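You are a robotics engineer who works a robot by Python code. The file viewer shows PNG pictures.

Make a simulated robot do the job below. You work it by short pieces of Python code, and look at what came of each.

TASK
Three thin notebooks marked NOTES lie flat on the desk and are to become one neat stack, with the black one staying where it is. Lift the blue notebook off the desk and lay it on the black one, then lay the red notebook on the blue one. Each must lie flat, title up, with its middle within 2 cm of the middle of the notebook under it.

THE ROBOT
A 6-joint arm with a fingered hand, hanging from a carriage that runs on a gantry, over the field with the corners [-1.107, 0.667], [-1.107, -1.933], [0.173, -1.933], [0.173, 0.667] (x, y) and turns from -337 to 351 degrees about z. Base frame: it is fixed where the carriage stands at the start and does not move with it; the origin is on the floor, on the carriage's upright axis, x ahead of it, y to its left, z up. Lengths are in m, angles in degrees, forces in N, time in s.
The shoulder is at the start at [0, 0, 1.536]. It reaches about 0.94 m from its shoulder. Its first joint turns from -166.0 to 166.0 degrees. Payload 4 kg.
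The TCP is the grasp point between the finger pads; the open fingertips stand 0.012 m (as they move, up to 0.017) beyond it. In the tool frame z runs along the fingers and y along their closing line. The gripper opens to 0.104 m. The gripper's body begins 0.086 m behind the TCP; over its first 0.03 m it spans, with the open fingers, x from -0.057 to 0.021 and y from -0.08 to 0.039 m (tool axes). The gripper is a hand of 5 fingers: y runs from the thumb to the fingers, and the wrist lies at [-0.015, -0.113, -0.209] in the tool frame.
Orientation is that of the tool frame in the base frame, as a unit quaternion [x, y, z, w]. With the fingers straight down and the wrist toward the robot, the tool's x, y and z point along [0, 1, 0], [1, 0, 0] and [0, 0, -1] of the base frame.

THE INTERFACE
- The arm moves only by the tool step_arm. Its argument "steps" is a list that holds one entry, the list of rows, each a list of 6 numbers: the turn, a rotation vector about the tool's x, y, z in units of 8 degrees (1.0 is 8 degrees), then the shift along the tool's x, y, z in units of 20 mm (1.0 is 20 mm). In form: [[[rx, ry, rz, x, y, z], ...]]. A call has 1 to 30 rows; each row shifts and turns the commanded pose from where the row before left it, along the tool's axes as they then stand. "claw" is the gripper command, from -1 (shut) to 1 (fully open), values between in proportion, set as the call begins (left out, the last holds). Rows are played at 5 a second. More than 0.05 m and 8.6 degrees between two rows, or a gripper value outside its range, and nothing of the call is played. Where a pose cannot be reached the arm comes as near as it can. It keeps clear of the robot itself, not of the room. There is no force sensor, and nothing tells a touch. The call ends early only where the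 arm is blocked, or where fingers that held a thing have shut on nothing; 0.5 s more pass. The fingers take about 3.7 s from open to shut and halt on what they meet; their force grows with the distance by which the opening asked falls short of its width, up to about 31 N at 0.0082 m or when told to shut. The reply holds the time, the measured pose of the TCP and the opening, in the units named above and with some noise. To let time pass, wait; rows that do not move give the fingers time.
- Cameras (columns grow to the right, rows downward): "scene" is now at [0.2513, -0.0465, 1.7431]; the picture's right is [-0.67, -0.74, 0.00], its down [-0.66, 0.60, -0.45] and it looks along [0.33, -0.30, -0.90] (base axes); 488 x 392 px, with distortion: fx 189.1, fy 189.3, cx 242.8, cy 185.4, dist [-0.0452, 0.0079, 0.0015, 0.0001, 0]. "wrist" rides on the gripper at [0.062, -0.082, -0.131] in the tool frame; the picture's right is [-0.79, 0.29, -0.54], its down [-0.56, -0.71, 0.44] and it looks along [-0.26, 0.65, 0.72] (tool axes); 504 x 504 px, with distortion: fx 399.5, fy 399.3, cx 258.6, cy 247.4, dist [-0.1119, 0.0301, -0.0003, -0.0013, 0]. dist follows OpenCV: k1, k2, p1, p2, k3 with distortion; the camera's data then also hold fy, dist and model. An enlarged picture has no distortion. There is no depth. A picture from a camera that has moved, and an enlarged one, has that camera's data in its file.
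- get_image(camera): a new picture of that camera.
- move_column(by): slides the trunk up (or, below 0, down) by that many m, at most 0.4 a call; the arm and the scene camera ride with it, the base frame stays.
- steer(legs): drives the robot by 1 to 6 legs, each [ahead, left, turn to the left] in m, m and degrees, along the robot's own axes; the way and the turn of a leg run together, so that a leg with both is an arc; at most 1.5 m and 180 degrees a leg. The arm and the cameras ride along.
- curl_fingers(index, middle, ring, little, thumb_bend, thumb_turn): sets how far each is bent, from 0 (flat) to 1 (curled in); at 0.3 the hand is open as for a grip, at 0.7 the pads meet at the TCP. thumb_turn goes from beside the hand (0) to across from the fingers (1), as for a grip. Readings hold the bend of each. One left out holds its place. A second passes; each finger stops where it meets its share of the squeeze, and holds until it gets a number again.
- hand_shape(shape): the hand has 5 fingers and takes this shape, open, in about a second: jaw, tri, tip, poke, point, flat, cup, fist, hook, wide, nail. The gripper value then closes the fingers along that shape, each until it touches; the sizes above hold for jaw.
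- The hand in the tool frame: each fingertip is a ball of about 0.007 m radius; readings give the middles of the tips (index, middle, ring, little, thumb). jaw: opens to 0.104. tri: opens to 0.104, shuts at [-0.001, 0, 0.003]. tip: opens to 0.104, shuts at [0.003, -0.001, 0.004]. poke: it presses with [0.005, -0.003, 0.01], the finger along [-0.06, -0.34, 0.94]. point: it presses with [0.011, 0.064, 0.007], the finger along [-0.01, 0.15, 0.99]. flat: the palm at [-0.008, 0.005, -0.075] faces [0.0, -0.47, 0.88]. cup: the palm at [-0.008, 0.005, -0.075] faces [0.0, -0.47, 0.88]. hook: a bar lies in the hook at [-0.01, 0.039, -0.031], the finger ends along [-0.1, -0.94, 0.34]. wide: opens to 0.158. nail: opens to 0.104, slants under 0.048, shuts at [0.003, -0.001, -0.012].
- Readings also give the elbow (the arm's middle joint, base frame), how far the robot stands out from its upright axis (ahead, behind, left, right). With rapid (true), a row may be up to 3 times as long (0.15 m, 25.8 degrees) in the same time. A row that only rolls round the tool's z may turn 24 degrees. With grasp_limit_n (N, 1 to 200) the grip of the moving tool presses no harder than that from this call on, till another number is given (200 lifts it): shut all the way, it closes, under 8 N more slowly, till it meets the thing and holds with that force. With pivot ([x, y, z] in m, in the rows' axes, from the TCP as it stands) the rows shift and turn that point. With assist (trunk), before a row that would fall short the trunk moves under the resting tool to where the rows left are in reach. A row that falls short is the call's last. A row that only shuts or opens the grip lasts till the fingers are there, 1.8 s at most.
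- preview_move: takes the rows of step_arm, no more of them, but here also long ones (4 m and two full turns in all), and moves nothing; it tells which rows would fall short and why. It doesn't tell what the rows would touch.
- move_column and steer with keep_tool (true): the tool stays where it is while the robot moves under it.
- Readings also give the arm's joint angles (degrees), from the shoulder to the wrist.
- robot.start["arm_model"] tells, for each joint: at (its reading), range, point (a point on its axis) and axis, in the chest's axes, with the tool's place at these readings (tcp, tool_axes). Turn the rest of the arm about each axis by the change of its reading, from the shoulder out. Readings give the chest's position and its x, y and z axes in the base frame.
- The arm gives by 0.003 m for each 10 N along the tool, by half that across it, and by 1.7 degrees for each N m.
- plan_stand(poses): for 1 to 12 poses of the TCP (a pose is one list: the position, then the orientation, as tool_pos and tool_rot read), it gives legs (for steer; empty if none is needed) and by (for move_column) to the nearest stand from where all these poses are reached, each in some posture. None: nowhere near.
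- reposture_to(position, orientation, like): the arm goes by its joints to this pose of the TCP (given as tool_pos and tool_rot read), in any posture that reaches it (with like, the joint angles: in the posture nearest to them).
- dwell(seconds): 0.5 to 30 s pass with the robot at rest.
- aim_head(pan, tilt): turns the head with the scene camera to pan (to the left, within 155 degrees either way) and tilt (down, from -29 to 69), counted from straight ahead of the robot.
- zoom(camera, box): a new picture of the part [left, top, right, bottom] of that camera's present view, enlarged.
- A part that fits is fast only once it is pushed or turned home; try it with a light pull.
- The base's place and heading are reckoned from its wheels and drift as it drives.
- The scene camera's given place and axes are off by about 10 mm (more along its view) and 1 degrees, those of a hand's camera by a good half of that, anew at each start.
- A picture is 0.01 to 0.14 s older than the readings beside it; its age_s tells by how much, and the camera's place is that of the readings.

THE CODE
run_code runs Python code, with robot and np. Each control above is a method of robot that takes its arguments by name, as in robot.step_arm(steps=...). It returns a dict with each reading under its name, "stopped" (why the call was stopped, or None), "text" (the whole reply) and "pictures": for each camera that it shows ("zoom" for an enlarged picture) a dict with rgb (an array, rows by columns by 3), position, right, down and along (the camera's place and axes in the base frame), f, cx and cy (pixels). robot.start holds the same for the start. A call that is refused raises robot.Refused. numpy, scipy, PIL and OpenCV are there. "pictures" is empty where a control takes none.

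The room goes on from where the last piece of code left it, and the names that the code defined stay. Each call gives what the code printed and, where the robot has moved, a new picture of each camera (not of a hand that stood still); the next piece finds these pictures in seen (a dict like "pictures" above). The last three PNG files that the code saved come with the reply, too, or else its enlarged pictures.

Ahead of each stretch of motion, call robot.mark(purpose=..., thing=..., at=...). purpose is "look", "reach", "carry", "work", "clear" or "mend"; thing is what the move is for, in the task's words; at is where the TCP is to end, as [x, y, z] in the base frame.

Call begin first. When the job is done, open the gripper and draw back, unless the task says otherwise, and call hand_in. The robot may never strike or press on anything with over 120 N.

Request:
begin()

```text
The code runs in /workdir/runs/start0.
time_s: 0.0
tool_pos: [0.3767, -0.2968, 1.0032]
tool_rot: [0.707, 0.707, 0.0, 0.001]
gripper_width: 0.1036
shape: jaw
bend: [0.3, 0.3, 0.3, 0.3, 0.3, 0.98]
fingertips: [[0.0113, 0.0579, 0.0035], [-0.0096, 0.0591, 0.0037], [-0.0313, 0.0593, 0.0003], [-0.0556, 0.0555, -0.0182], [0.0, -0.0592, 0.0025]]
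joint angles: [60.7, 16.2, 0.0, 88.2, -80.5, -57.9, 23.9]
elbow: [0.0672, -0.1212, 1.1852]
trunk travel left (down, up): [-0.486, 0.112]
robot x, y, heading: [-0.0029, -0.0011, 0.1]
stands out: [0.453, 0.096, 0.096, 0.395]
chest position: [0.0, -0.0003, 1.5366]
chest axes: [[1.0, 0.0, 0.0], [0.0, 1.0, 0.0], [0.0, 0.0, 1.0]]
head pan, tilt: [-42.2, 63.5]
at 0 s; pictures: scene, wrist
```

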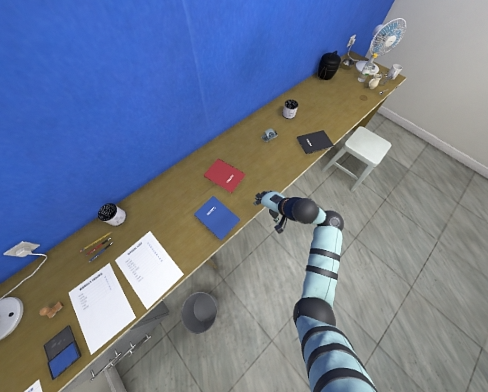

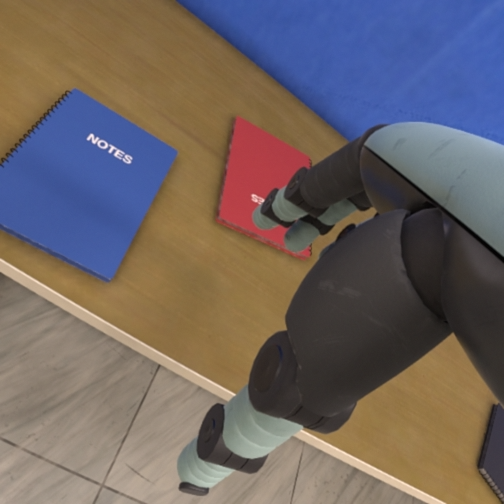

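```python
import numpy as np, cv2, json
from PIL import Image
s=robot.start
for k,v in s.items():
    if k not in('pictures','text'): print(k,v)
for c,p in s['pictures'].items():
    print(c,{k:v for k,v in p.items() if k!='rgb'})
z1=robot.zoom(camera='scene',box=[180,145,280,245])
z2=robot.zoom(camera='scene',box=[255,90,355,190])
z3=robot.zoom(camera='wrist',box=[0,60,250,310])
for z in (z1,z2,z3):
    p=z['pictures']['zoom'];print(p['rgb'].shape,{k:v for k,v in p.items() if k!='rgb'})
```

```text
stopped None
time_s 0.0
tool_pos [0.3767, -0.2968, 1.0032]
tool_rot [0.707, 0.707, 0.0, 0.001]
gripper_width 0.1036
shape jaw
bend [0.3, 0.3, 0.3, 0.3, 0.3, 0.98]
fingertips [[0.0113, 0.0579, 0.0035], [-0.0096, 0.0591, 0.0037], [-0.0313, 0.0593, 0.0003], [-0.0556, 0.0555, -0.0182], [0.0, -0.0592, 0.0025]]
joint angles [60.7, 16.2, 0.0, 88.2, -80.5, -57.9, 23.9]
elbow [0.0672, -0.1212, 1.1852]
trunk travel left (down, up) [-0.486, 0.112]
robot x, y, heading [-0.0029, -0.0011, 0.1]
stands out [0.453, 0.096, 0.096, 0.395]
chest position [0.0, -0.0003, 1.5366]
chest axes [[1.0, 0.0, 0.0], [0.0, 1.0, 0.0], [0.0, 0.0, 1.0]]
head pan, tilt [-42.2, 63.5]
arm_model {'at': [60.69, 16.19, 0.0, 88.16, -80.46, -57.9, 23.9], 'range': [[-164.0, 164.0], [-66.0, 124.0], [0.0, 0.0], [2.0, 147.0], [-84.0, 84.0], [-115.0, 115.0], [-172.0, 172.0]], 'point': [[0.0, 0.0, 0.1028], [0.0, 0.0, 0.0], [0.0154, -0.0274, -0.1083], [0.0689, -0.1228, -0.3505], [0.1901, -0.3387, -0.3259], [0.2635, -0.3119, -0.3227], [0.3056, -0.3119, -0.3787]], 'axis': [[0.0, 0.0, -1.0], [-0.872, -0.4896, 0.0], [0.0, 0.0, 0.0], [-0.872, -0.4896, 0.0], [0.1213, -0.216, -0.9688], [0.3233, -0.9142, 0.2443], [0.6014, -0.0008, -0.7989]], 'slides': [False, False, False, False, False, False, False], 'tcp': [0.3769, -0.2971, -0.532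], 'tool_axes': [[0.0004, 1.0, -0.0007], [1.0, -0.0004, -0.0005], [-0.0005, -0.0007, -1.0]]}
scene {'position': array([ 0.2513, -0.0465,  1.7431]), 'right': array([-0.6718, -0.7408,  0.    ]), 'down': array([-0.6631,  0.6013, -0.4458]), 'along': array([ 0.3302, -0.2994, -0.8952]), 'f': 189.1, 'cx': 242.8, 'cy': 185.4, 'fy': 189.3, 'dist': array([-0.0452,  0.0079,  0.0015,  0.0001,  0.    ]), 'model': 'radial', 'age_s': 0.037}
wrist {'position': array([ 0.2951, -0.2366,  1.136 ]), 'right': array([ 0.2892, -0.7891,  0.5419]), 'down': array([-0.7064, -0.558 , -0.4355]), 'along': array([ 0.646 , -0.2568, -0.7188]), 'f': 399.5, 'cx': 258.6, 'cy': 247.4, 'fy': 399.3, 'dist': array([-0.1119,  0.0301, -0.0003, -0.0013,  0.    ]), 'model': 'radial', 'age_s': 0.036}
(392, 488, 3) {'position': array([ 0.2513, -0.0465,  1.7431]), 'right': array([-0.6718, -0.7408,  0.    ]), 'down': array([-0.6631,  0.6013, -0.4458]), 'along': array([ 0.3302, -0.2994, -0.8952]), 'f': 735.4, 'cx': 294.3, 'cy': 158.4, 'age_s': 0.037}
(392, 488, 3) {'position': array([ 0.2513, -0.0465,  1.7431]), 'right': array([-0.6718, -0.7408,  0.    ]), 'down': array([-0.6631,  0.6013, -0.4458]), 'along': array([ 0.3302, -0.2994, -0.8952]), 'f': 720.4, 'cx': 0.9, 'cy': 374.0, 'age_s': 0.037}
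(504, 504, 3) {'position': array([ 0.2951, -0.2366,  1.136 ]), 'right': array([ 0.2892, -0.7891,  0.5419]), 'down': array([-0.7064, -0.558 , -0.4355]), 'along': array([ 0.646 , -0.2568, -0.7188]), 'f': 753.8, 'cx': 520.2, 'cy': 378.7, 'age_s': 0.036}
at 0 s; pictures: 002_zoom.png, 003_zoom.png, 004_zoom.png
```

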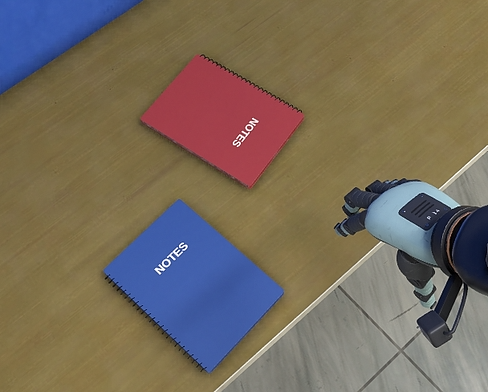

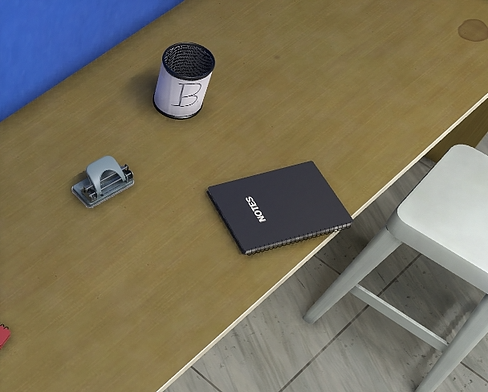

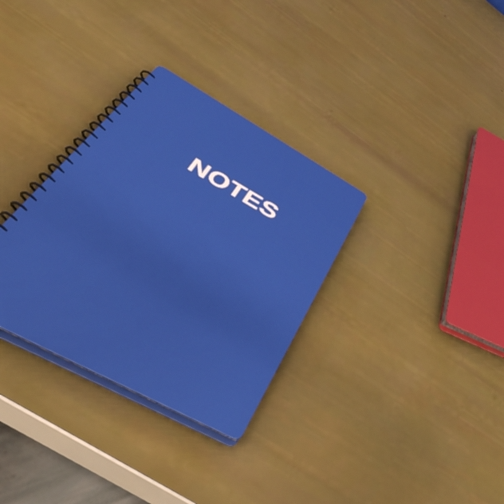

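```python
from scipy.spatial.transform import Rotation as Rot
def ray(p,u,v):
    fx=p['f'];fy=p.get('fy',fx)
    if 'dist' in p:
        K=np.array([[fx,0,p['cx']],[0,fy,p['cy']],[0,0,1]])
        x,y=cv2.undistortPointsIter(np.array([[[u,v]]],float),K,np.array(p['dist']),None,None,(cv2.TERM_CRITERIA_COUNT|cv2.TERM_CRITERIA_EPS,100,1e-9))[0,0]
    else: x=(u-p['cx'])/fx;y=(v-p['cy'])/fy
    d=np.array(p['along'])+x*np.array(p['right'])+y*np.array(p['down'])
    return np.array(p['position']),d/np.linalg.norm(d)
def onz(p,u,v,z):
    o,d=ray(p,u,v);return o+d*(z-o[2])/d[2]
def proj(p,X):
    X=np.atleast_2d(X)-p['position']
    c=np.stack([X@p['right'],X@p['down'],X@p['along']],1)
    fx=p['f'];fy=p.get('fy',fx)
    K=np.array([[fx,0,p['cx']],[0,fy,p['cy']],[0,0,1]])
    return cv2.projectPoints(c,np.zeros(3),np.zeros(3),K,np.array(p.get('dist',np.zeros(5)),float))[0][:,0]
def tri(rays):
    A=np.zeros((3,3));b=np.zeros(3)
    for o,d in rays:
        M=np.eye(3)-np.outer(d,d);A+=M;b+=M@o
    X=np.linalg.solve(A,b)
    return X,[float(np.linalg.norm(np.cross(X-o,d))) for o,d in rays]
np.set_printoptions(precision=4,suppress=True)
Z1,Z2,Z3=[z['pictures']['zoom'] for z in (z1,z2,z3)]
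for a,b in [((180,198),(367,197)),((284,290),(237,441))]:
    print(tri([ray(Z1,*a),ray(Z3,*b)]))
for a,b in [((139,119),(479,128)),((250,186),(443,320))]:
    print(tri([ray(Z1,*a),ray(Z3,*b)]))
def Zm(cam,box,name=None,scale=2):
    p=robot.zoom(camera=cam,box=list(map(int,box)))['pictures']['zoom']
    if name:
        im=Image.fromarray(p['rgb']);im.resize((im.width*scale,im.height*scale),Image.LANCZOS).save(name)
    return p
Zb=Zm('scene',[188,192,246,242],'a.png')
Zr=Zm('scene',[198,152,252,197],'b.png')
Zk=Zm('scene',[290,122,340,162],'c.png')
```

```text
(array([ 0.6768, -0.2126,  0.7681]), [0.005254665140174631, 0.0052546651401745885])
(array([ 0.4769, -0.2341,  0.7639]), [0.006261979833754846, 0.006261979833754691])
(array([ 0.8225, -0.2485,  0.7657]), [0.005542612349613209, 0.005542612349613335])
(array([ 0.6184, -0.2966,  0.7776]), [0.004162787020369466, 0.004162787020369416])
at 0 s; pictures: a.png, b.png, c.png
```

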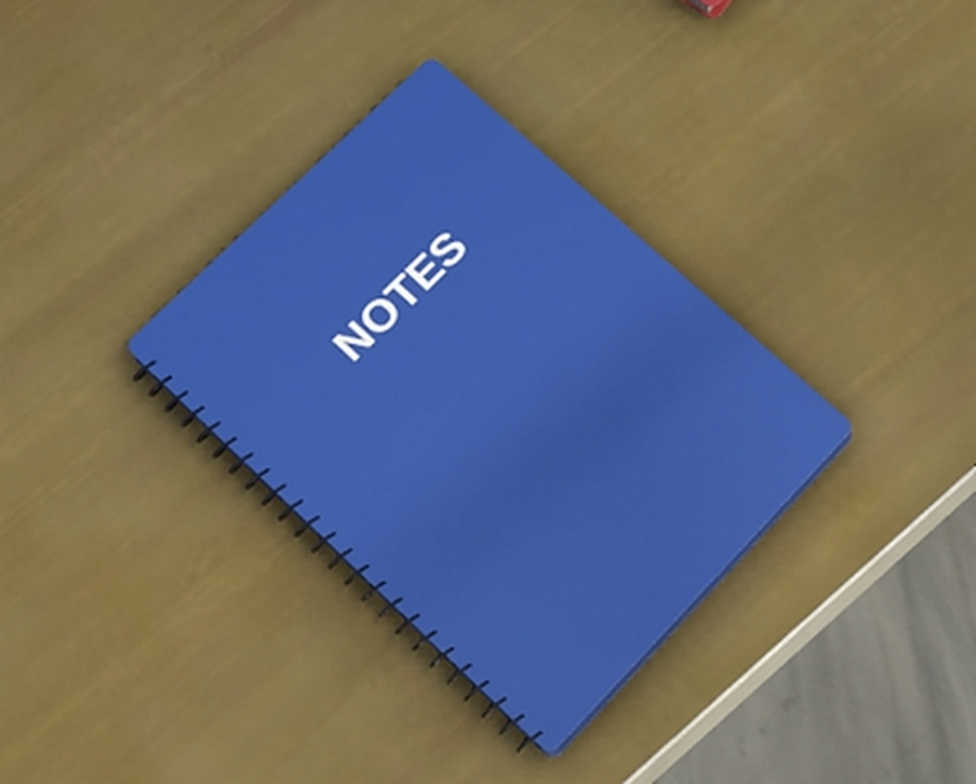

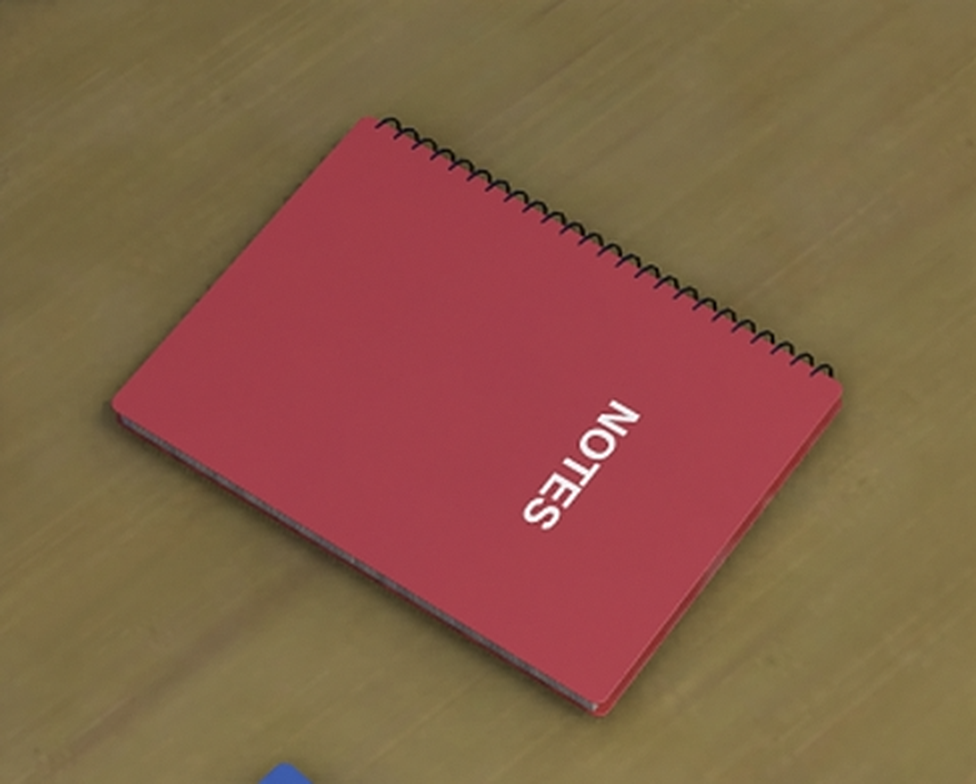

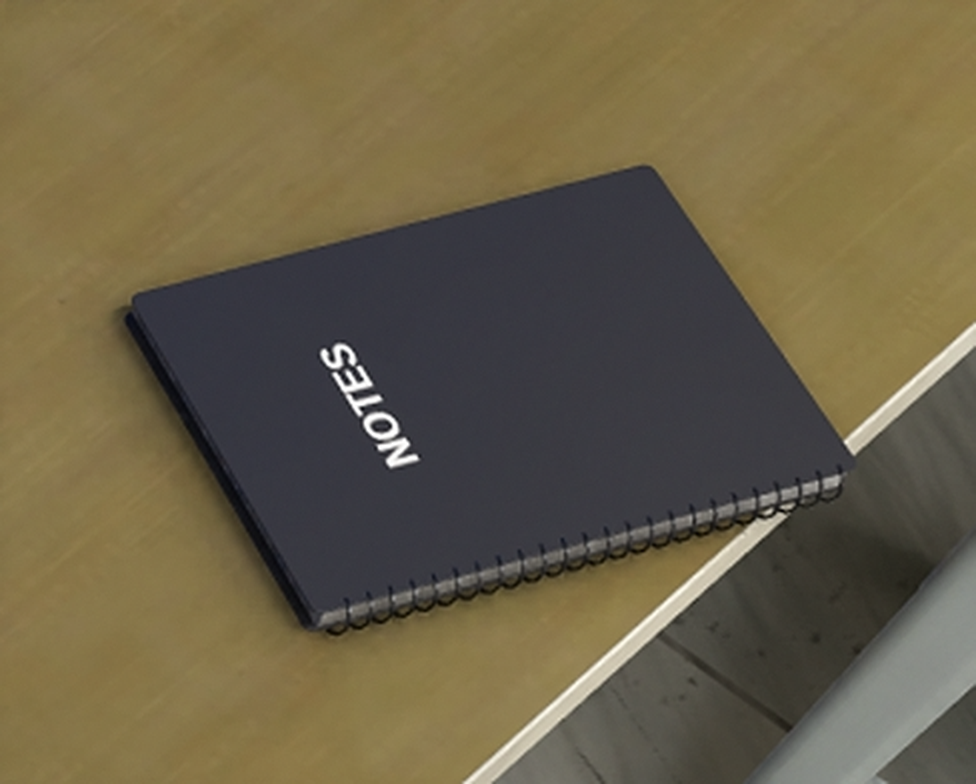

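```python
cb=[(124,347),(431,54),(856,426),(552,757)]
cr=[(846,384),(602,707),(108,408),(364,113)]
ck=[(316,615),(129,296),(649,162),(858,466)]
for z in (0.75,0.765):
  print('z',z)
  for n,p,c in (('b',Zb,cb),('r',Zr,cr),('k',Zk,ck)):
    P=np.array([onz(p,u/2-.25,v/2-.25,z) for u,v in c])
    print(n,P[:,:2].round(4).tolist(),'mid',P.mean(0),'sides',np.linalg.norm(P-np.roll(P,-1,0),axis=1))
    d=P[0]-P[3]+P[1]-P[2];print(' top dir',np.degrees(np.arctan2(d[1],d[0])))
  print('edge',[onz(Zb,u/2,v/2,z-.01) for u,v in((622,783),(975,466))],[onz(Zk,u/2,v/2,z-.01) for u,v in((463,783),(975,324))])
W0=robot.start['pictures']['wrist'];S0=robot.start['pictures']['scene']
for z in (0.75,0.765):
  P=np.array([onz(Z3,*q,z) for q in[(159,64),(368,196),(237,442)]]);print(P,np.linalg.norm(np.diff(P,axis=0),axis=1))
  print('edge',[onz(W0,*q,z-.01) for q in [(0,260),(230,392),(440,500)]])
A=Zm('wrist',[60,230,160,330],'a.png')
B=Zm('wrist',[190,170,290,270],'b.png')
C=Zm('scene',[0,180,260,390],'c.png')
```

```text
z 0.75
b [[0.6683, -0.0611], [0.684, -0.2099], [0.4751, -0.2319], [0.4592, -0.0834]] mid [ 0.5716 -0.1466  0.75  ] sides [0.1496 0.2101 0.1494 0.2103]
 top dir 6.059937701214506
r [[0.6637, -0.4426], [0.6273, -0.2993], [0.8287, -0.2464], [0.8651, -0.3895]] mid [ 0.7462 -0.3445  0.75  ] sides [0.1479 0.2083 0.1477 0.2083]
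 top dir -165.27111730593512
k [[0.5128, -0.8379], [0.6461, -0.8972], [0.56, -1.0851], [0.427, -1.0263]] mid [ 0.5365 -0.9616  0.75  ] sides [0.1459 0.2067 0.1455 0.2071]
 top dir 65.45272303917272
edge [array([ 0.439 , -0.0956,  0.74  ]), array([ 0.4388, -0.2549,  0.74  ])] [array([ 0.4386, -0.8285,  0.74  ]), array([ 0.4381, -1.1201,  0.74  ])]
z 0.765
b [[0.662, -0.0609], [0.6775, -0.2074], [0.4717, -0.2291], [0.456, -0.0829]] mid [ 0.5668 -0.1451  0.765 ] sides [0.1473 0.2069 0.1471 0.2071]
 top dir 6.059937701214509
r [[0.6575, -0.4366], [0.6216, -0.2954], [0.82, -0.2434], [0.8559, -0.3844]] mid [ 0.7387 -0.34    0.765 ] sides [0.1457 0.2051 0.1455 0.2051]
 top dir -165.27111730593506
k [[0.5089, -0.8259], [0.6402, -0.8843], [0.5554, -1.0694], [0.4243, -1.0115]] mid [ 0.5322 -0.9478  0.765 ] sides [0.1437 0.2036 0.1433 0.204 ]
 top dir 65.45272303917272
edge [array([ 0.4362, -0.0949,  0.755 ]), array([ 0.436 , -0.2518,  0.755 ])] [array([ 0.4358, -0.8169,  0.755 ]), array([ 0.4353, -1.104 ,  0.755 ])]
[[ 0.6839 -0.0649  0.75  ]
 [ 0.7004 -0.2164  0.75  ]
 [ 0.4875 -0.2395  0.75  ]] [0.1524 0.2141]
edge [array([ 0.4489, -0.1436,  0.74  ]), array([ 0.4526, -0.4112,  0.74  ]), array([ 0.4581, -0.7744,  0.74  ])]
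[[ 0.6687 -0.0716  0.765 ]
 [ 0.6847 -0.2172  0.765 ]
 [ 0.48   -0.2394  0.765 ]] [0.1465 0.2058]
edge [array([ 0.4431, -0.1472,  0.755 ]), array([ 0.4467, -0.4046,  0.755 ]), array([ 0.4519, -0.754 ,  0.755 ])]
at 0 s; pictures: a.png, b.png, c.png
```

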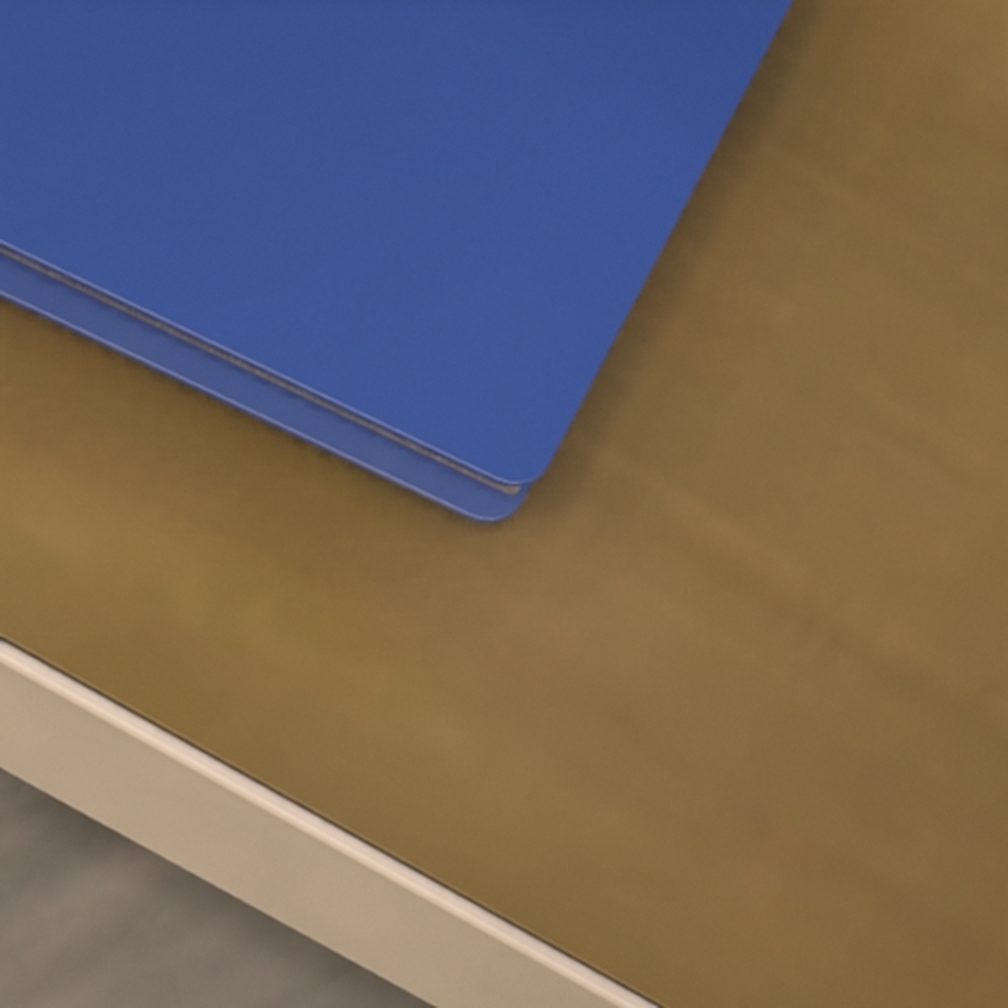

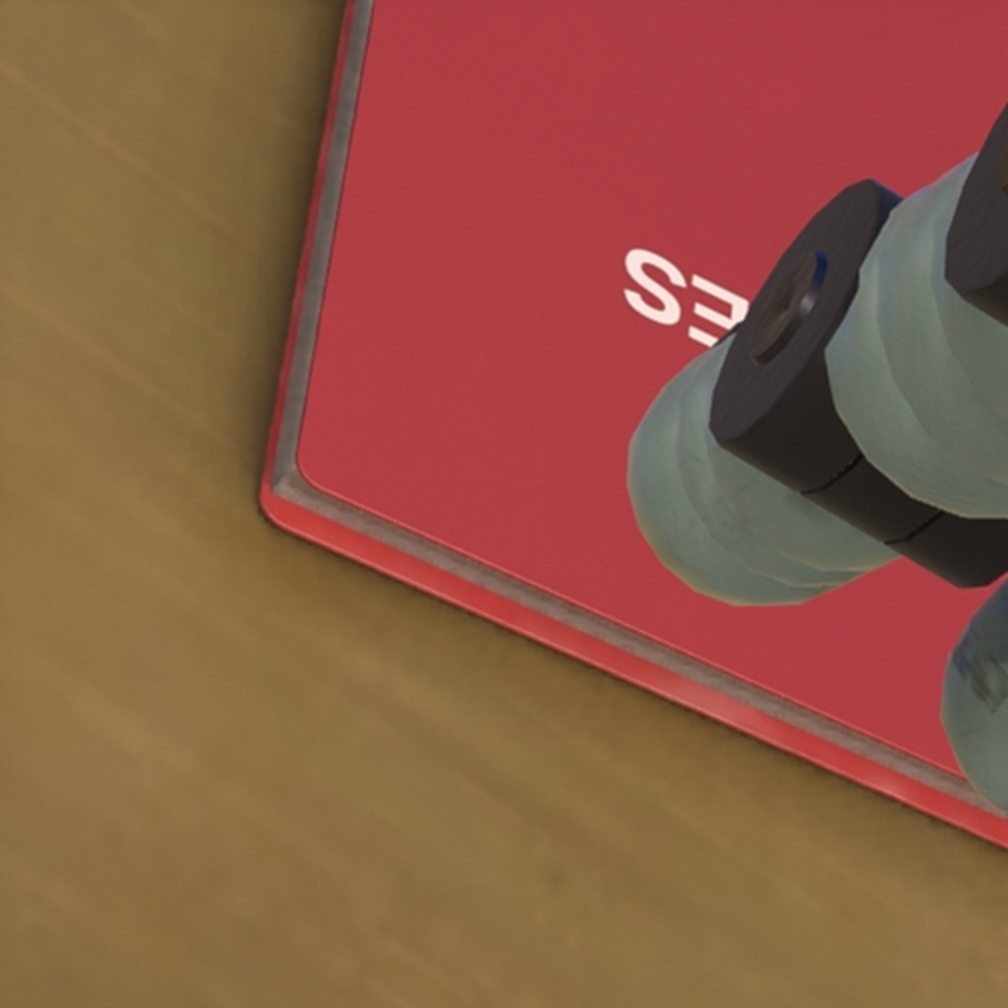

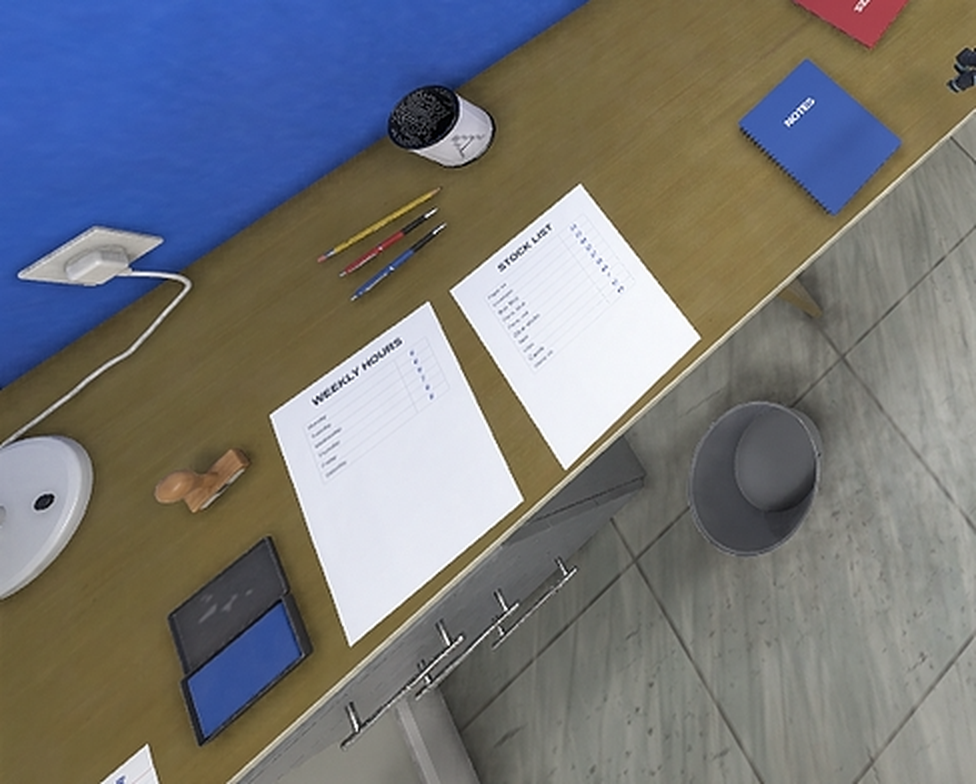

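```python
from scipy.optimize import least_squares
AM=robot.start['arm_model']
q0=np.array(AM['at']);RG=np.array(AM['range']);PT=np.array(AM['point']);AX=np.array(AM['axis'])
T0=np.array(AM['tcp']);R0=Rot.from_matrix(np.array(AM['tool_axes']).T).as_matrix()
J=[0,1,3,4,5,6]
def fk(q6,pts=False):
    R=np.eye(3);t=np.zeros(3);out=[]
    for a,j in zip(q6,J):
        out.append(R@PT[j]+t)
        Rj=Rot.from_rotvec(AX[j]/np.linalg.norm(AX[j])*np.radians(a-q0[j])).as_matrix()
        t=R@(PT[j]-Rj@PT[j])+t;R=R@Rj
    return (R@T0+t,R@R0,np.array(out)) if pts else (R@T0+t,R@R0)
def ik(p,R,chest,seed):
    def f(q):
        a,b=fk(q);return np.r_[(a+chest-p)*1000,Rot.from_matrix(b@R.T).as_rotvec()*300]
    r=least_squares(f,np.clip(seed,RG[J,0]+.1,RG[J,1]-.1),bounds=(RG[J,0],RG[J,1]),max_nfev=60)
    return r.x,np.linalg.norm(r.fun)
def ori(head,pitch,up=False):
    h,p=np.radians([head,pitch])
    z=np.array([np.cos(h)*np.cos(p),np.sin(h)*np.cos(p),-np.sin(p)])
    y=np.array([np.cos(h)*np.sin(p),np.sin(h)*np.sin(p),np.cos(p)])*(-1 if up else 1)
    return np.stack([np.cross(y,z),y,z],1)
rng=np.random.default_rng(0)
def iks(p,R,chest,n=8):
    S=[]
    for i in range(n):
        q,e=ik(np.array(p),R,np.array(chest),q0[J] if i==0 else rng.uniform(RG[J,0],RG[J,1])*.7)
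        if e<1 and not any(np.abs(q-s).max()<2 for s in S):S.append(q)
    return [s.round(0).tolist() for s in S]
print(fk(np.zeros(6),True))
# thickness
def drop(p,top,bot,z):
    X=onz(p,top[0]/2,top[1]/2,z);o,d=ray(p,bot[0]/2,bot[1]/2)
    Y,_=tri([(o,d),(X,np.array([0,0,1.]))]);return z-Y[2],_
print('blue',drop(A,(530,484),(494,521),.757),'red',drop(B,(303,478),(265,516),.759),'black',drop(Zk,(133,297),(125,319),.76),drop(Zk,(316,612),(308,630),.76),'desk',drop(A,(300,805),(215,888),.75))
import time
for ch in ([0,0,1.536],[-.1,0,1.25],[-.25,0,1.15],[-.3,0.1,1.06]):
  print(ch)
  for nm,p,R in (('drag',[.6,-.15,.77],ori(6,90)),('pinch dn',[.41,-.11,.755],ori(-29,0)),('pinch dn0',[.41,-.11,.755],ori(0,0)),('pinch dn30',[.41,-.11,.755],ori(30,0)),('pinch up',[.41,-.11,.755],ori(-29,0,True))):
    print('  ',nm,iks(p,R,ch,5))
```

```text
(array([-0.0354,  0.015 , -0.9354]), array([[-0.    ,  0.7985, -0.602 ],
       [ 1.    ,  0.0001,  0.    ],
       [ 0.0001, -0.602 , -0.7985]]), array([[ 0.    ,  0.    ,  0.1028],
       [ 0.    ,  0.    ,  0.    ],
       [ 0.0375, -0.    , -0.3759],
       [-0.    , -0.0001, -0.6218],
       [-0.0001, -0.0001, -0.7   ],
       [-0.0001,  0.    , -0.7701]]))
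blue (np.float64(0.011473314197684936), [0.00038613282257871697, 0.0003861328225787233]) red (np.float64(0.010227285121670038), [6.400715747942989e-05, 6.400715747930321e-05]) black (np.float64(0.011471500197814621), [5.873777953072085e-05, 5.873777953069842e-05]) (np.float64(0.009929278503125083), [0.00016367750558921815, 0.0001636775055891081]) desk (np.float64(0.030530727460047147), [0.0010217851424820408, 0.0010217851424820178])
[0, 0, 1.536]
   drag []
   pinch dn []
   pinch dn0 []
   pinch dn30 []
   pinch up []
[-0.1, 0, 1.25]
   drag [[20.0, 46.0, 44.0, -26.0, -53.0, -0.0]]
   pinch dn []
   pinch dn0 []
   pinch dn30 []
   pinch up []
[-0.25, 0, 1.15]
   drag []
   pinch dn []
   pinch dn0 []
   pinch dn30 []
   pinch up [[-7.0, 23.0, 83.0, 47.0, -49.0, 165.0]]
[-0.3, 0.1, 1.06]
   drag []
   pinch dn [[9.0, 34.0, 39.0, 26.0, 53.0, 9.0]]
   pinch dn0 []
   pinch dn30 []
   pinch up []
at 0 s; pictures: none, as the robot has not moved
```

```python
from scipy.spatial.transform import Slerp
def chain(poses,chest,seed,n=4):
    q=np.array(seed,float)
    for (pa,Ra),(pb,Rb) in zip(poses[:-1],poses[1:]):
        sl=Slerp([0,1],Rot.from_matrix([Ra,Rb]));Q=[];E=0
        for t in np.linspace(0,1,n+1):
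            q,e=ik(np.array(pa)*(1-t)+np.array(pb)*t,sl(t).as_matrix(),np.array(chest),q);Q.append(q);E=max(E,e)
        Q=np.array(Q);print('  ',np.round(pb,3),'q',q.round(0),'max|j5|',abs(Q[:,3]).max().round(0),'err',round(E,1))
    return q
P0=np.array(robot.start['tool_pos']);Rs=Rot.from_quat(robot.start['tool_rot']).as_matrix()
q=chain([(P0,Rs),([.55,-.15,.89],ori(-30,90))],[0,0,1.5366],q0[J])
for cz in (1.24,1.18):
  print(cz)
  chain([([.55,-.15,.89],ori(-30,90)),([.55,-.15,.889],ori(-30,90)),([.575,-.15,.77],ori(-40,90)),([.485,-.15,.77],ori(19,90)),([.40,-.15,.83],ori(5,75)),([.35,-.14,.76],ori(-24,0)),([.41,-.17,.755],ori(-24,0)),([.41,-.17,.82],ori(-24,0)),([.41,-.12,.78],ori(-24,80))],[0,0,cz],q)
  print('red')
  chain([([.745,-.345,.82],ori(50,90)),([.745,-.345,.77],ori(50,90)),([.485,-.45,.77],ori(-79,90)),([.35,-.44,.76],ori(-24,0))],[0.05,-.25,cz],q)
print([onz(S0,*p,.75) for p in [(150,232),(184,275),(270,138),(290,116),(190,158)]])
print('stool',[onz(S0,*p,.45) for p in [(345,146),(361,127),(391,144),(374,166)]])
```

```text
[ 0.55 -0.15  0.89] q [ 11.  17.  64.  16. -44.   4.] max|j5| 80.0 err 0.0
1.24
   [ 0.55  -0.15   0.889] q [  5.  32.  96.  84. -76. -65.] max|j5| 84.0 err 40.3
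   [ 0.575 -0.15   0.77 ] q [  2.  27.  82.  63. -66. -29.] max|j5| 84.0 err 39.7
   [ 0.485 -0.15   0.77 ] q [ 37.  22.  90. -84. -60.  34.] max|j5| 84.0 err 19.3
   [ 0.4  -0.15  0.83] q [ 50.   2. 124. -84. -50.  43.] max|j5| 84.0 err 25.6
   [ 0.35 -0.14  0.76] q [ 51.  -6.  49. -81.  68. -64.] max|j5| 84.0 err 24.3
   [ 0.41  -0.17   0.755] q [ 41.   1.  46. -59.  74. -47.] max|j5| 81.0 err 2.5
   [ 0.41 -0.17  0.82] q [ 45.   7.  39. -84.  74. -69.] max|j5| 84.0 err 34.7
   [ 0.41 -0.12  0.78] q [ 50.  48.   2. -54. -19.  -5.] max|j5| 84.0 err 289.3
red
   [ 0.745 -0.345  0.77 ] q [ 22.  66.   5. -48. -42. -29.] max|j5| 52.0 err 26.7
   [ 0.485 -0.45   0.77 ] q [  6.  15.  93.  84. -55. -19.] max|j5| 84.0 err 159.1
   [ 0.35 -0.44  0.76] q [19. -4. 43. 84. 86. 81.] max|j5| 84.0 err 65.2
1.18
   [ 0.55  -0.15   0.889] q [  6.  35.  98.  84. -78. -66.] max|j5| 84.0 err 75.6
   [ 0.575 -0.15   0.77 ] q [  1.  34.  85.  84. -68. -51.] max|j5| 84.0 err 75.0
   [ 0.485 -0.15   0.77 ] q [  18.   25.  102.   77. -112. -107.] max|j5| 84.0 err 4.8
   [ 0.4  -0.15  0.83] q [  22.   10.  133.   79. -111.  -95.] max|j5| 79.0 err 0.0
   [ 0.35 -0.14  0.76] q [ 25. -23.  87.  -1.  62.  -1.] max|j5| 84.0 err 164.6
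   [ 0.41  -0.17   0.755] q [ 26. -13.  79.  -3.  61.  -2.] max|j5| 3.0 err 0.0
   [ 0.41 -0.17  0.82] q [ 25. -17.  95.  -2.  49.  -0.] max|j5| 3.0 err 0.0
   [ 0.41 -0.12  0.78] q [ -0.   3. 131.  84. -73. -67.] max|j5| 84.0 err 10.6
red
   [ 0.745 -0.345  0.77 ] q [ 22.  71.   3. -53. -45. -23.] max|j5| 58.0 err 14.9
   [ 0.485 -0.45   0.77 ] q [  7.  14. 101.  84. -56. -24.] max|j5| 84.0 err 161.4
   [ 0.35 -0.44  0.76] q [ 79. -16.  76. -81.  49. -38.] max|j5| 84.0 err 100.9
[array([0.7439, 0.1691, 0.75  ]), array([0.4522, 0.1522, 0.75  ]), array([ 0.7586, -0.7539,  0.75  ]), array([ 0.8044, -1.0109,  0.75  ]), array([ 0.9872, -0.2607,  0.75  ])]
stool [array([ 0.4161, -1.3922,  0.45  ]), array([ 0.4409, -1.6971,  0.45  ]), array([ 0.151 , -1.7278,  0.45  ]), array([ 0.1353, -1.4003,  0.45  ])]
at 0 s; pictures: none, as the robot has not moved
```

```python
H=[.565,-.145,.85]
q=chain([(P0,Rs),(H,ori(-17,90))],[0,0,1.5366],q0[J])
for cz in (1.4,1.3,1.22,1.2,1.18):
    q,e=ik(np.array(H),ori(-17,90),np.array([0,0,cz]),q);print(cz,q.round(0),round(e,1))
for cz in (1.21,1.18):
  print(cz)
  chain([(H,ori(-17,90)),([.575,-.147,.77],ori(-21,90)),([.478,-.22,.77],ori(-21,90)),([.44,-.2,.81],ori(-24,80)),([.37,-.15,.81],ori(-30,45)),([.34,-.125,.76],ori(-40,0)),([.405,-.18,.755],ori(-40,0)),([.405,-.18,.82],ori(-10,0)),([.405,-.1,.82],ori(15,0))],[0,0,cz],q)
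  print('red')
  for ch in ([.1,-.2,cz],[.06,-.25,cz]):
    chain([([.745,-.345,.82],ori(-18,90)),([.745,-.345,.77],ori(-18,90)),([.478,-.37,.77],ori(-18,90)),([.44,-.35,.81],ori(-22,80)),([.34,-.3,.76],ori(-32,0)),([.405,-.34,.755],ori(-32,0))],ch,q)
```

```text
[ 0.565 -0.145  0.85 ] q [ 15.  22.  48.   1. -34.   1.] max|j5| 80.0 err 0.0
1.4 [ 15.  17.  82.   2. -61.  -1.] 0.0
1.3 [ 14.  19.  95.   8. -78.  -5.] 0.0
1.22 [ 17.  24. 103.  -8. -90.   8.] 0.0
1.2 [ 16.  26. 104.  -5. -93.   6.] 0.0
1.18 [ 16.  28. 106.  -4. -96.   5.] 0.0
1.21
   [ 0.575 -0.147  0.77 ] q [  9.  23.  93.  33. -77. -23.] max|j5| 45.0 err 6.9
   [ 0.478 -0.22   0.77 ] q [ 38.  19. 103. -70. -79.  56.] max|j5| 70.0 err 0.0
   [ 0.44 -0.2   0.81] q [ 39.   8. 122. -63. -78.  52.] max|j5| 72.0 err 0.0
   [ 0.37 -0.15  0.81] q [  5. -29. 128.  26. -16.  -4.] max|j5| 63.0 err 0.0
   [ 0.34  -0.125  0.76 ] q [-20. -12.  70.  84.  47.  39.] max|j5| 84.0 err 26.2
   [ 0.405 -0.18   0.755] q [-5.  3. 47. 84. 55. 52.] max|j5| 84.0 err 26.2
   [ 0.405 -0.18   0.82 ] q [ 54.  -8.  80. -57.  49. -19.] max|j5| 84.0 err 3.5
   [ 0.405 -0.1    0.82 ] q [ 55.  -2.  73. -84.  41. -23.] max|j5| 84.0 err 9.2
red
   [ 0.745 -0.345  0.77 ] q [ 11.  32.  77.  13. -72.  -7.] max|j5| 26.0 err 0.0
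   [ 0.478 -0.37   0.77 ] q [ 17.   1. 126.  54. -90. -53.] max|j5| 57.0 err 0.0
   [ 0.44 -0.35  0.81] q [ 12.  -9. 141.  59. -81. -51.] max|j5| 59.0 err 0.0
   [ 0.34 -0.3   0.76] q [ 40. -34.  84. -25.  75. -20.] max|j5| 62.0 err 0.0
   [ 0.405 -0.34   0.755] q [ 52. -21.  74. -53.  69. -38.] max|j5| 60.0 err 6.4
   [ 0.745 -0.345  0.77 ] q [  5.  37.  67.  21. -67.  -9.] max|j5| 32.0 err 0.0
   [ 0.478 -0.37   0.77 ] q [ 18.  -1. 124.  -0. -86.   0.] max|j5| 84.0 err 1.8
   [ 0.44 -0.35  0.81] q [ 31.  -4. 138. -68. -83.  62.] max|j5| 68.0 err 0.0
   [ 0.34 -0.3   0.76] q [-33. -22.  78.  84.  47.  38.] max|j5| 84.0 err 83.6
   [ 0.405 -0.34   0.755] q [-25. -13.  68.  84.  48.  42.] max|j5| 84.0 err 71.0
1.18
   [ 0.575 -0.147  0.77 ] q [  7.  28.  93.  58. -80. -46.] max|j5| 58.0 err 5.1
   [ 0.478 -0.22   0.77 ] q [ 20.  17. 109.  47. -89. -46.] max|j5| 84.0 err 1.9
   [ 0.44 -0.2   0.81] q [ 21.   6. 127.  28. -85. -26.] max|j5| 47.0 err 0.0
   [ 0.37 -0.15  0.81] q [  4. -28. 134.  27. -22.  -7.] max|j5| 28.0 err 0.0
   [ 0.34  -0.125  0.76 ] q [-23. -14.  77.  84.  45.  34.] max|j5| 84.0 err 13.6
   [ 0.405 -0.18   0.755] q [-4. -5. 68. 67. 53. 32.] max|j5| 84.0 err 13.6
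   [ 0.405 -0.18   0.82 ] q [ 53. -11.  89. -50.  45. -11.] max|j5| 67.0 err 0.0
   [ 0.405 -0.1    0.82 ] q [ 56.  -4.  80. -81.  40. -17.] max|j5| 81.0 err 0.0
red
   [ 0.745 -0.345  0.77 ] q [ 10.  33.  80.  19. -76. -12.] max|j5| 45.0 err 0.0
   [ 0.478 -0.37   0.77 ] q [ 22.   0. 130.  31. -94. -34.] max|j5| 35.0 err 0.0
   [ 0.44 -0.35  0.81] q [ 20. -10. 144.  26. -87. -25.] max|j5| 31.0 err 0.0
   [ 0.34 -0.3   0.76] q [ 43. -37.  92. -28.  70. -19.] max|j5| 62.0 err 0.0
   [ 0.405 -0.34   0.755] q [ 50. -26.  86. -39.  65. -25.] max|j5| 53.0 err 12.9
   [ 0.745 -0.345  0.77 ] q [  4.  39.  70.  27. -71. -14.] max|j5| 43.0 err 0.0
   [ 0.478 -0.37   0.77 ] q [ 18.   1. 128.  -0. -92.   0.] max|j5| 84.0 err 21.3
   [ 0.44 -0.35  0.81] q [ 24.  -7. 142. -33. -88.  31.] max|j5| 33.0 err 0.0
   [ 0.34 -0.3   0.76] q [-36. -24.  86.  84.  45.  32.] max|j5| 84.0 err 62.9
   [ 0.405 -0.34   0.755] q [-28. -15.  76.  84.  46.  37.] max|j5| 84.0 err 62.9
at 0 s; pictures: none, as the robot has not moved
```

```python
CMD=[P0.copy(),Rs.copy()]
LOG=[]
def rows_to(wps,v=0.03,w=7.0,ease=True,start=None):
    """waypoints [(p,R)], rounded corners, even speed -> rows"""
    p,R=start or CMD
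    P=[np.array(p,float)];Rr=[R]
    for a,b in wps: P.append(np.array(a,float));Rr.append(b if b is not None else Rr[-1])
    L=[max(np.linalg.norm(P[i+1]-P[i])/v,np.degrees(Rot.from_matrix(Rr[i].T@Rr[i+1]).magnitude())/w,1e-3) for i in range(len(P)-1)]
    S=np.r_[0,np.cumsum(L)];n=int(np.ceil(S[-1]-1e-6))
    wt=np.ones(n)
    if ease and n>=3: wt=np.r_[.5,np.ones(n-1),.5]
    ts=np.clip(np.cumsum(wt)/wt.sum()*S[-1],0,S[-1])
    sl=Slerp(S,Rot.from_matrix(Rr));P=np.array(P)
    poses=[(np.array([np.interp(t,S,P[:,k]) for k in range(3)]),sl(t).as_matrix()) for t in ts]
    return poses
def mkrows(poses):
    p,R=CMD;rows=[]
    for a,b in poses:
        rows.append(list(map(float,np.r_[np.degrees(Rot.from_matrix(R.T@b).as_rotvec())/8,R.T@(a-p)/.02])));p,R=a,b
    return rows
def show(r):
    global last
    last=r;LOG.append(r)
    Rm=Rot.from_quat(r['tool_rot']).as_matrix()
    print('t',r['time_s'],'stopped',r['stopped'],'pos',r['tool_pos'],'err mm',((np.array(r['tool_pos'])-CMD[0])*1000).round(1),'rot err',np.degrees(Rot.from_matrix(Rm@CMD[1].T).as_rotvec()).round(2))
    print('   q',r['joint angles'],'w',r['gripper_width'],'bend',r['bend'],'base',r['robot x, y, heading'],'chest',r['chest position'])
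def play(poses,**kw):
    r=robot.step_arm(steps=[mkrows(poses)],**kw)
    CMD[0],CMD[1]=poses[-1][0].copy(),poses[-1][1].copy()
    show(r);return r
def go(wps,v=.03,w=7.,**kw): return play(rows_to(wps,v,w),**kw)
def prev(poses): print(robot.preview_move(steps=[mkrows(poses)])['text'])
def sync(r):
    CMD[0]=np.array(r['tool_pos']);CMD[1]=Rot.from_quat(r['tool_rot']).as_matrix()
# keep sharp views from the start pose for calibration
V={'s0':dict(cam='scene',r=robot.start,pics=[Zb,Zr,Zk]),'w0':dict(cam='wrist',r=robot.start,pics=[Z3,A,B,Zm('wrist',[200,100,340,280]),Zm('wrist',[160,410,254,504]),Zm('wrist',[230,175,330,275])])}
ps=rows_to([([.572,-.147,.96],ori(-15,90))]);prev(ps)
robot.mark(purpose='reach',thing='blue notebook',at=[.575,-.147,.768])
r=play(ps)
```

```text
every row is in reach
fingertips at the last pose, as now bent (base frame): [[0.631, -0.152, 0.957], [0.626, -0.172, 0.956], [0.621, -0.193, 0.96], [0.611, -0.215, 0.978], [0.515, -0.132, 0.959]]
t 2.5 stopped None pos [0.571, -0.1483, 0.9609] err mm [-1.  -1.3  0.9] rot err [0.36 0.28 0.14]
   q [16.8, 18.1, 0.0, 75.0, -2.3, -56.5, 0.5] w 0.1036 bend [0.3, 0.3, 0.3, 0.3, 0.3, 0.98] base [-0.0029, -0.0011, 0.1] chest [-0.0001, -0.0003, 1.5366]
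at 2 s; pictures: scene, wrist, 011_zoom.png, 012_zoom.png, 013_zoom.png
```

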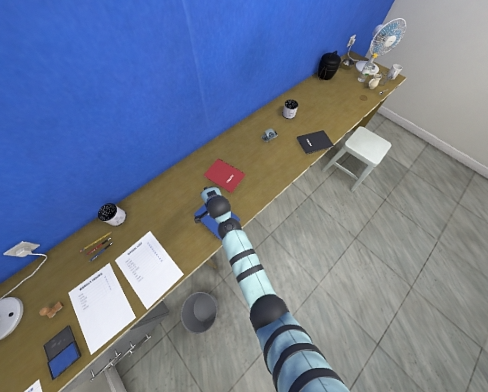

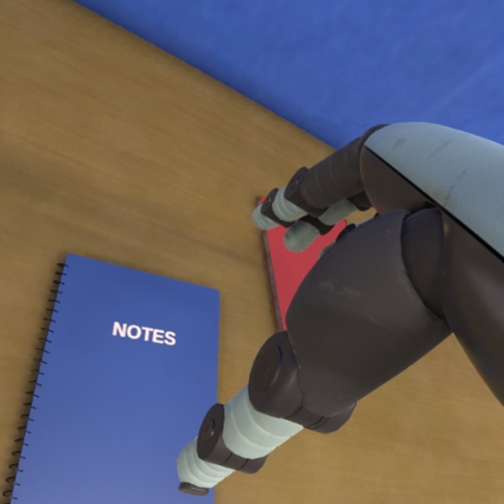

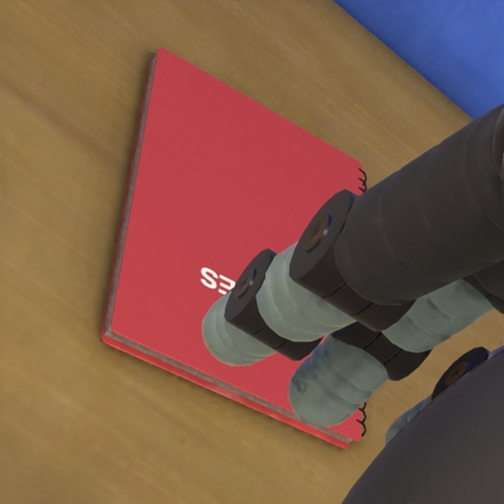

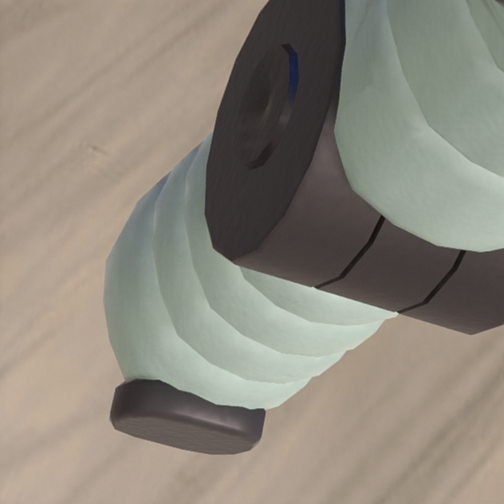

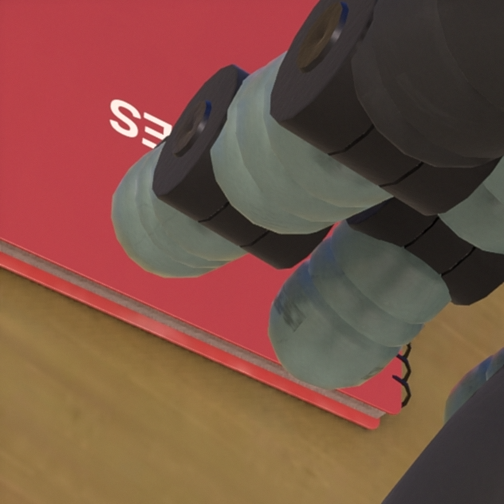

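```python
V['w1']=dict(cam='wrist',r=last,pics=[Zm('wrist',[40,220,240,420],'a.png')])
V['s1']=dict(cam='scene',r=last,pics=[Zm('scene',[180,175,250,235],'b.png')])
im=Image.fromarray(Z3['rgb']);im.resize((1008,1008),Image.LANCZOS).save('c.png')
def text_pts(p,near,rad=.045):
    g=p['rgb'].astype(float).min(2)
    m=np.zeros(g.shape,np.uint8)
    th=np.linspace(0,2*np.pi,40);poly=proj(p,np.array(near)+rad*np.c_[np.cos(th),np.sin(th),0*th])
    cv2.fillPoly(m,[poly.astype(np.int32)],1)
    lo=np.median(g[m>0]);hi=np.percentile(g[m>0],99)
    w=np.clip((g-lo)/(hi-lo)*2-.5,0,1)*m
    vs,us=np.nonzero(w>0)
    d=p['along']+np.outer((us-p['cx'])/p['f'],p['right'])+np.outer((vs-p['cy'])/p['f'],p['down'])
    t=(near[2]-p['position'][2])/d[:,2];X=p['position']+d*t[:,None];ww=w[vs,us]*t**3
    c=np.average(X,0,ww);C=np.cov((X-c).T,aweights=ww);e,U=np.linalg.eigh(C);a=U[:,2]*np.sign(U[1,2])*np.sqrt(e[2])*1.7
    return proj(p,np.array([c-a,c+a])),c,np.linalg.norm(a)*2,np.degrees(np.arctan2(a[1],a[0]))-90
TP={}
for k,p in (('s0',Zb),('w0',Z3),('w1',V['w1']['pics'][0])):
    TP[k]=text_pts(p,[.62,-.142,.76]);print(k,TP[k][1:])
for i in (0,1): print(tri([ray(Z3,*TP['w0'][0][i]),ray(V['w1']['pics'][0],*TP['w1'][0][i])]))
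tips=P0+np.array(robot.start['fingertips'])@Rs.T
print(proj(V['w0']['pics'][4],tips[4]),proj(V['w0']['pics'][5],tips[:3]))
for i,k in ((4,4),(0,5),(1,5)):
    p=V['w0']['pics'][k];print(p['f']*.007/((tips[i]-p['position'])@p['along']))
```

```text
s0 (array([ 0.615 , -0.1431,  0.76  ]), np.float64(0.05669169688326705), np.float64(5.553552800055698))
w0 (array([ 0.6252, -0.1518,  0.76  ]), np.float64(0.0568188405973665), np.float64(6.337502021401221))
w1 (array([ 0.6296, -0.1545,  0.76  ]), np.float64(0.05709538694008131), np.float64(6.248153904779784))
(array([ 0.6312, -0.1813,  0.7594]), [0.0022867932582058405, 0.002286793258205924])
(array([ 0.6252, -0.1246,  0.7589]), [0.0023122953302694726, 0.0023122953302695073])
[[219.2142 361.8354]] [[194.4351 246.3209]
 [354.7648 355.1539]
 [532.6647 454.9824]]
105.86904189199673
69.76829818073615
67.65575195587155
at 2 s; pictures: a.png, b.png, c.png
```

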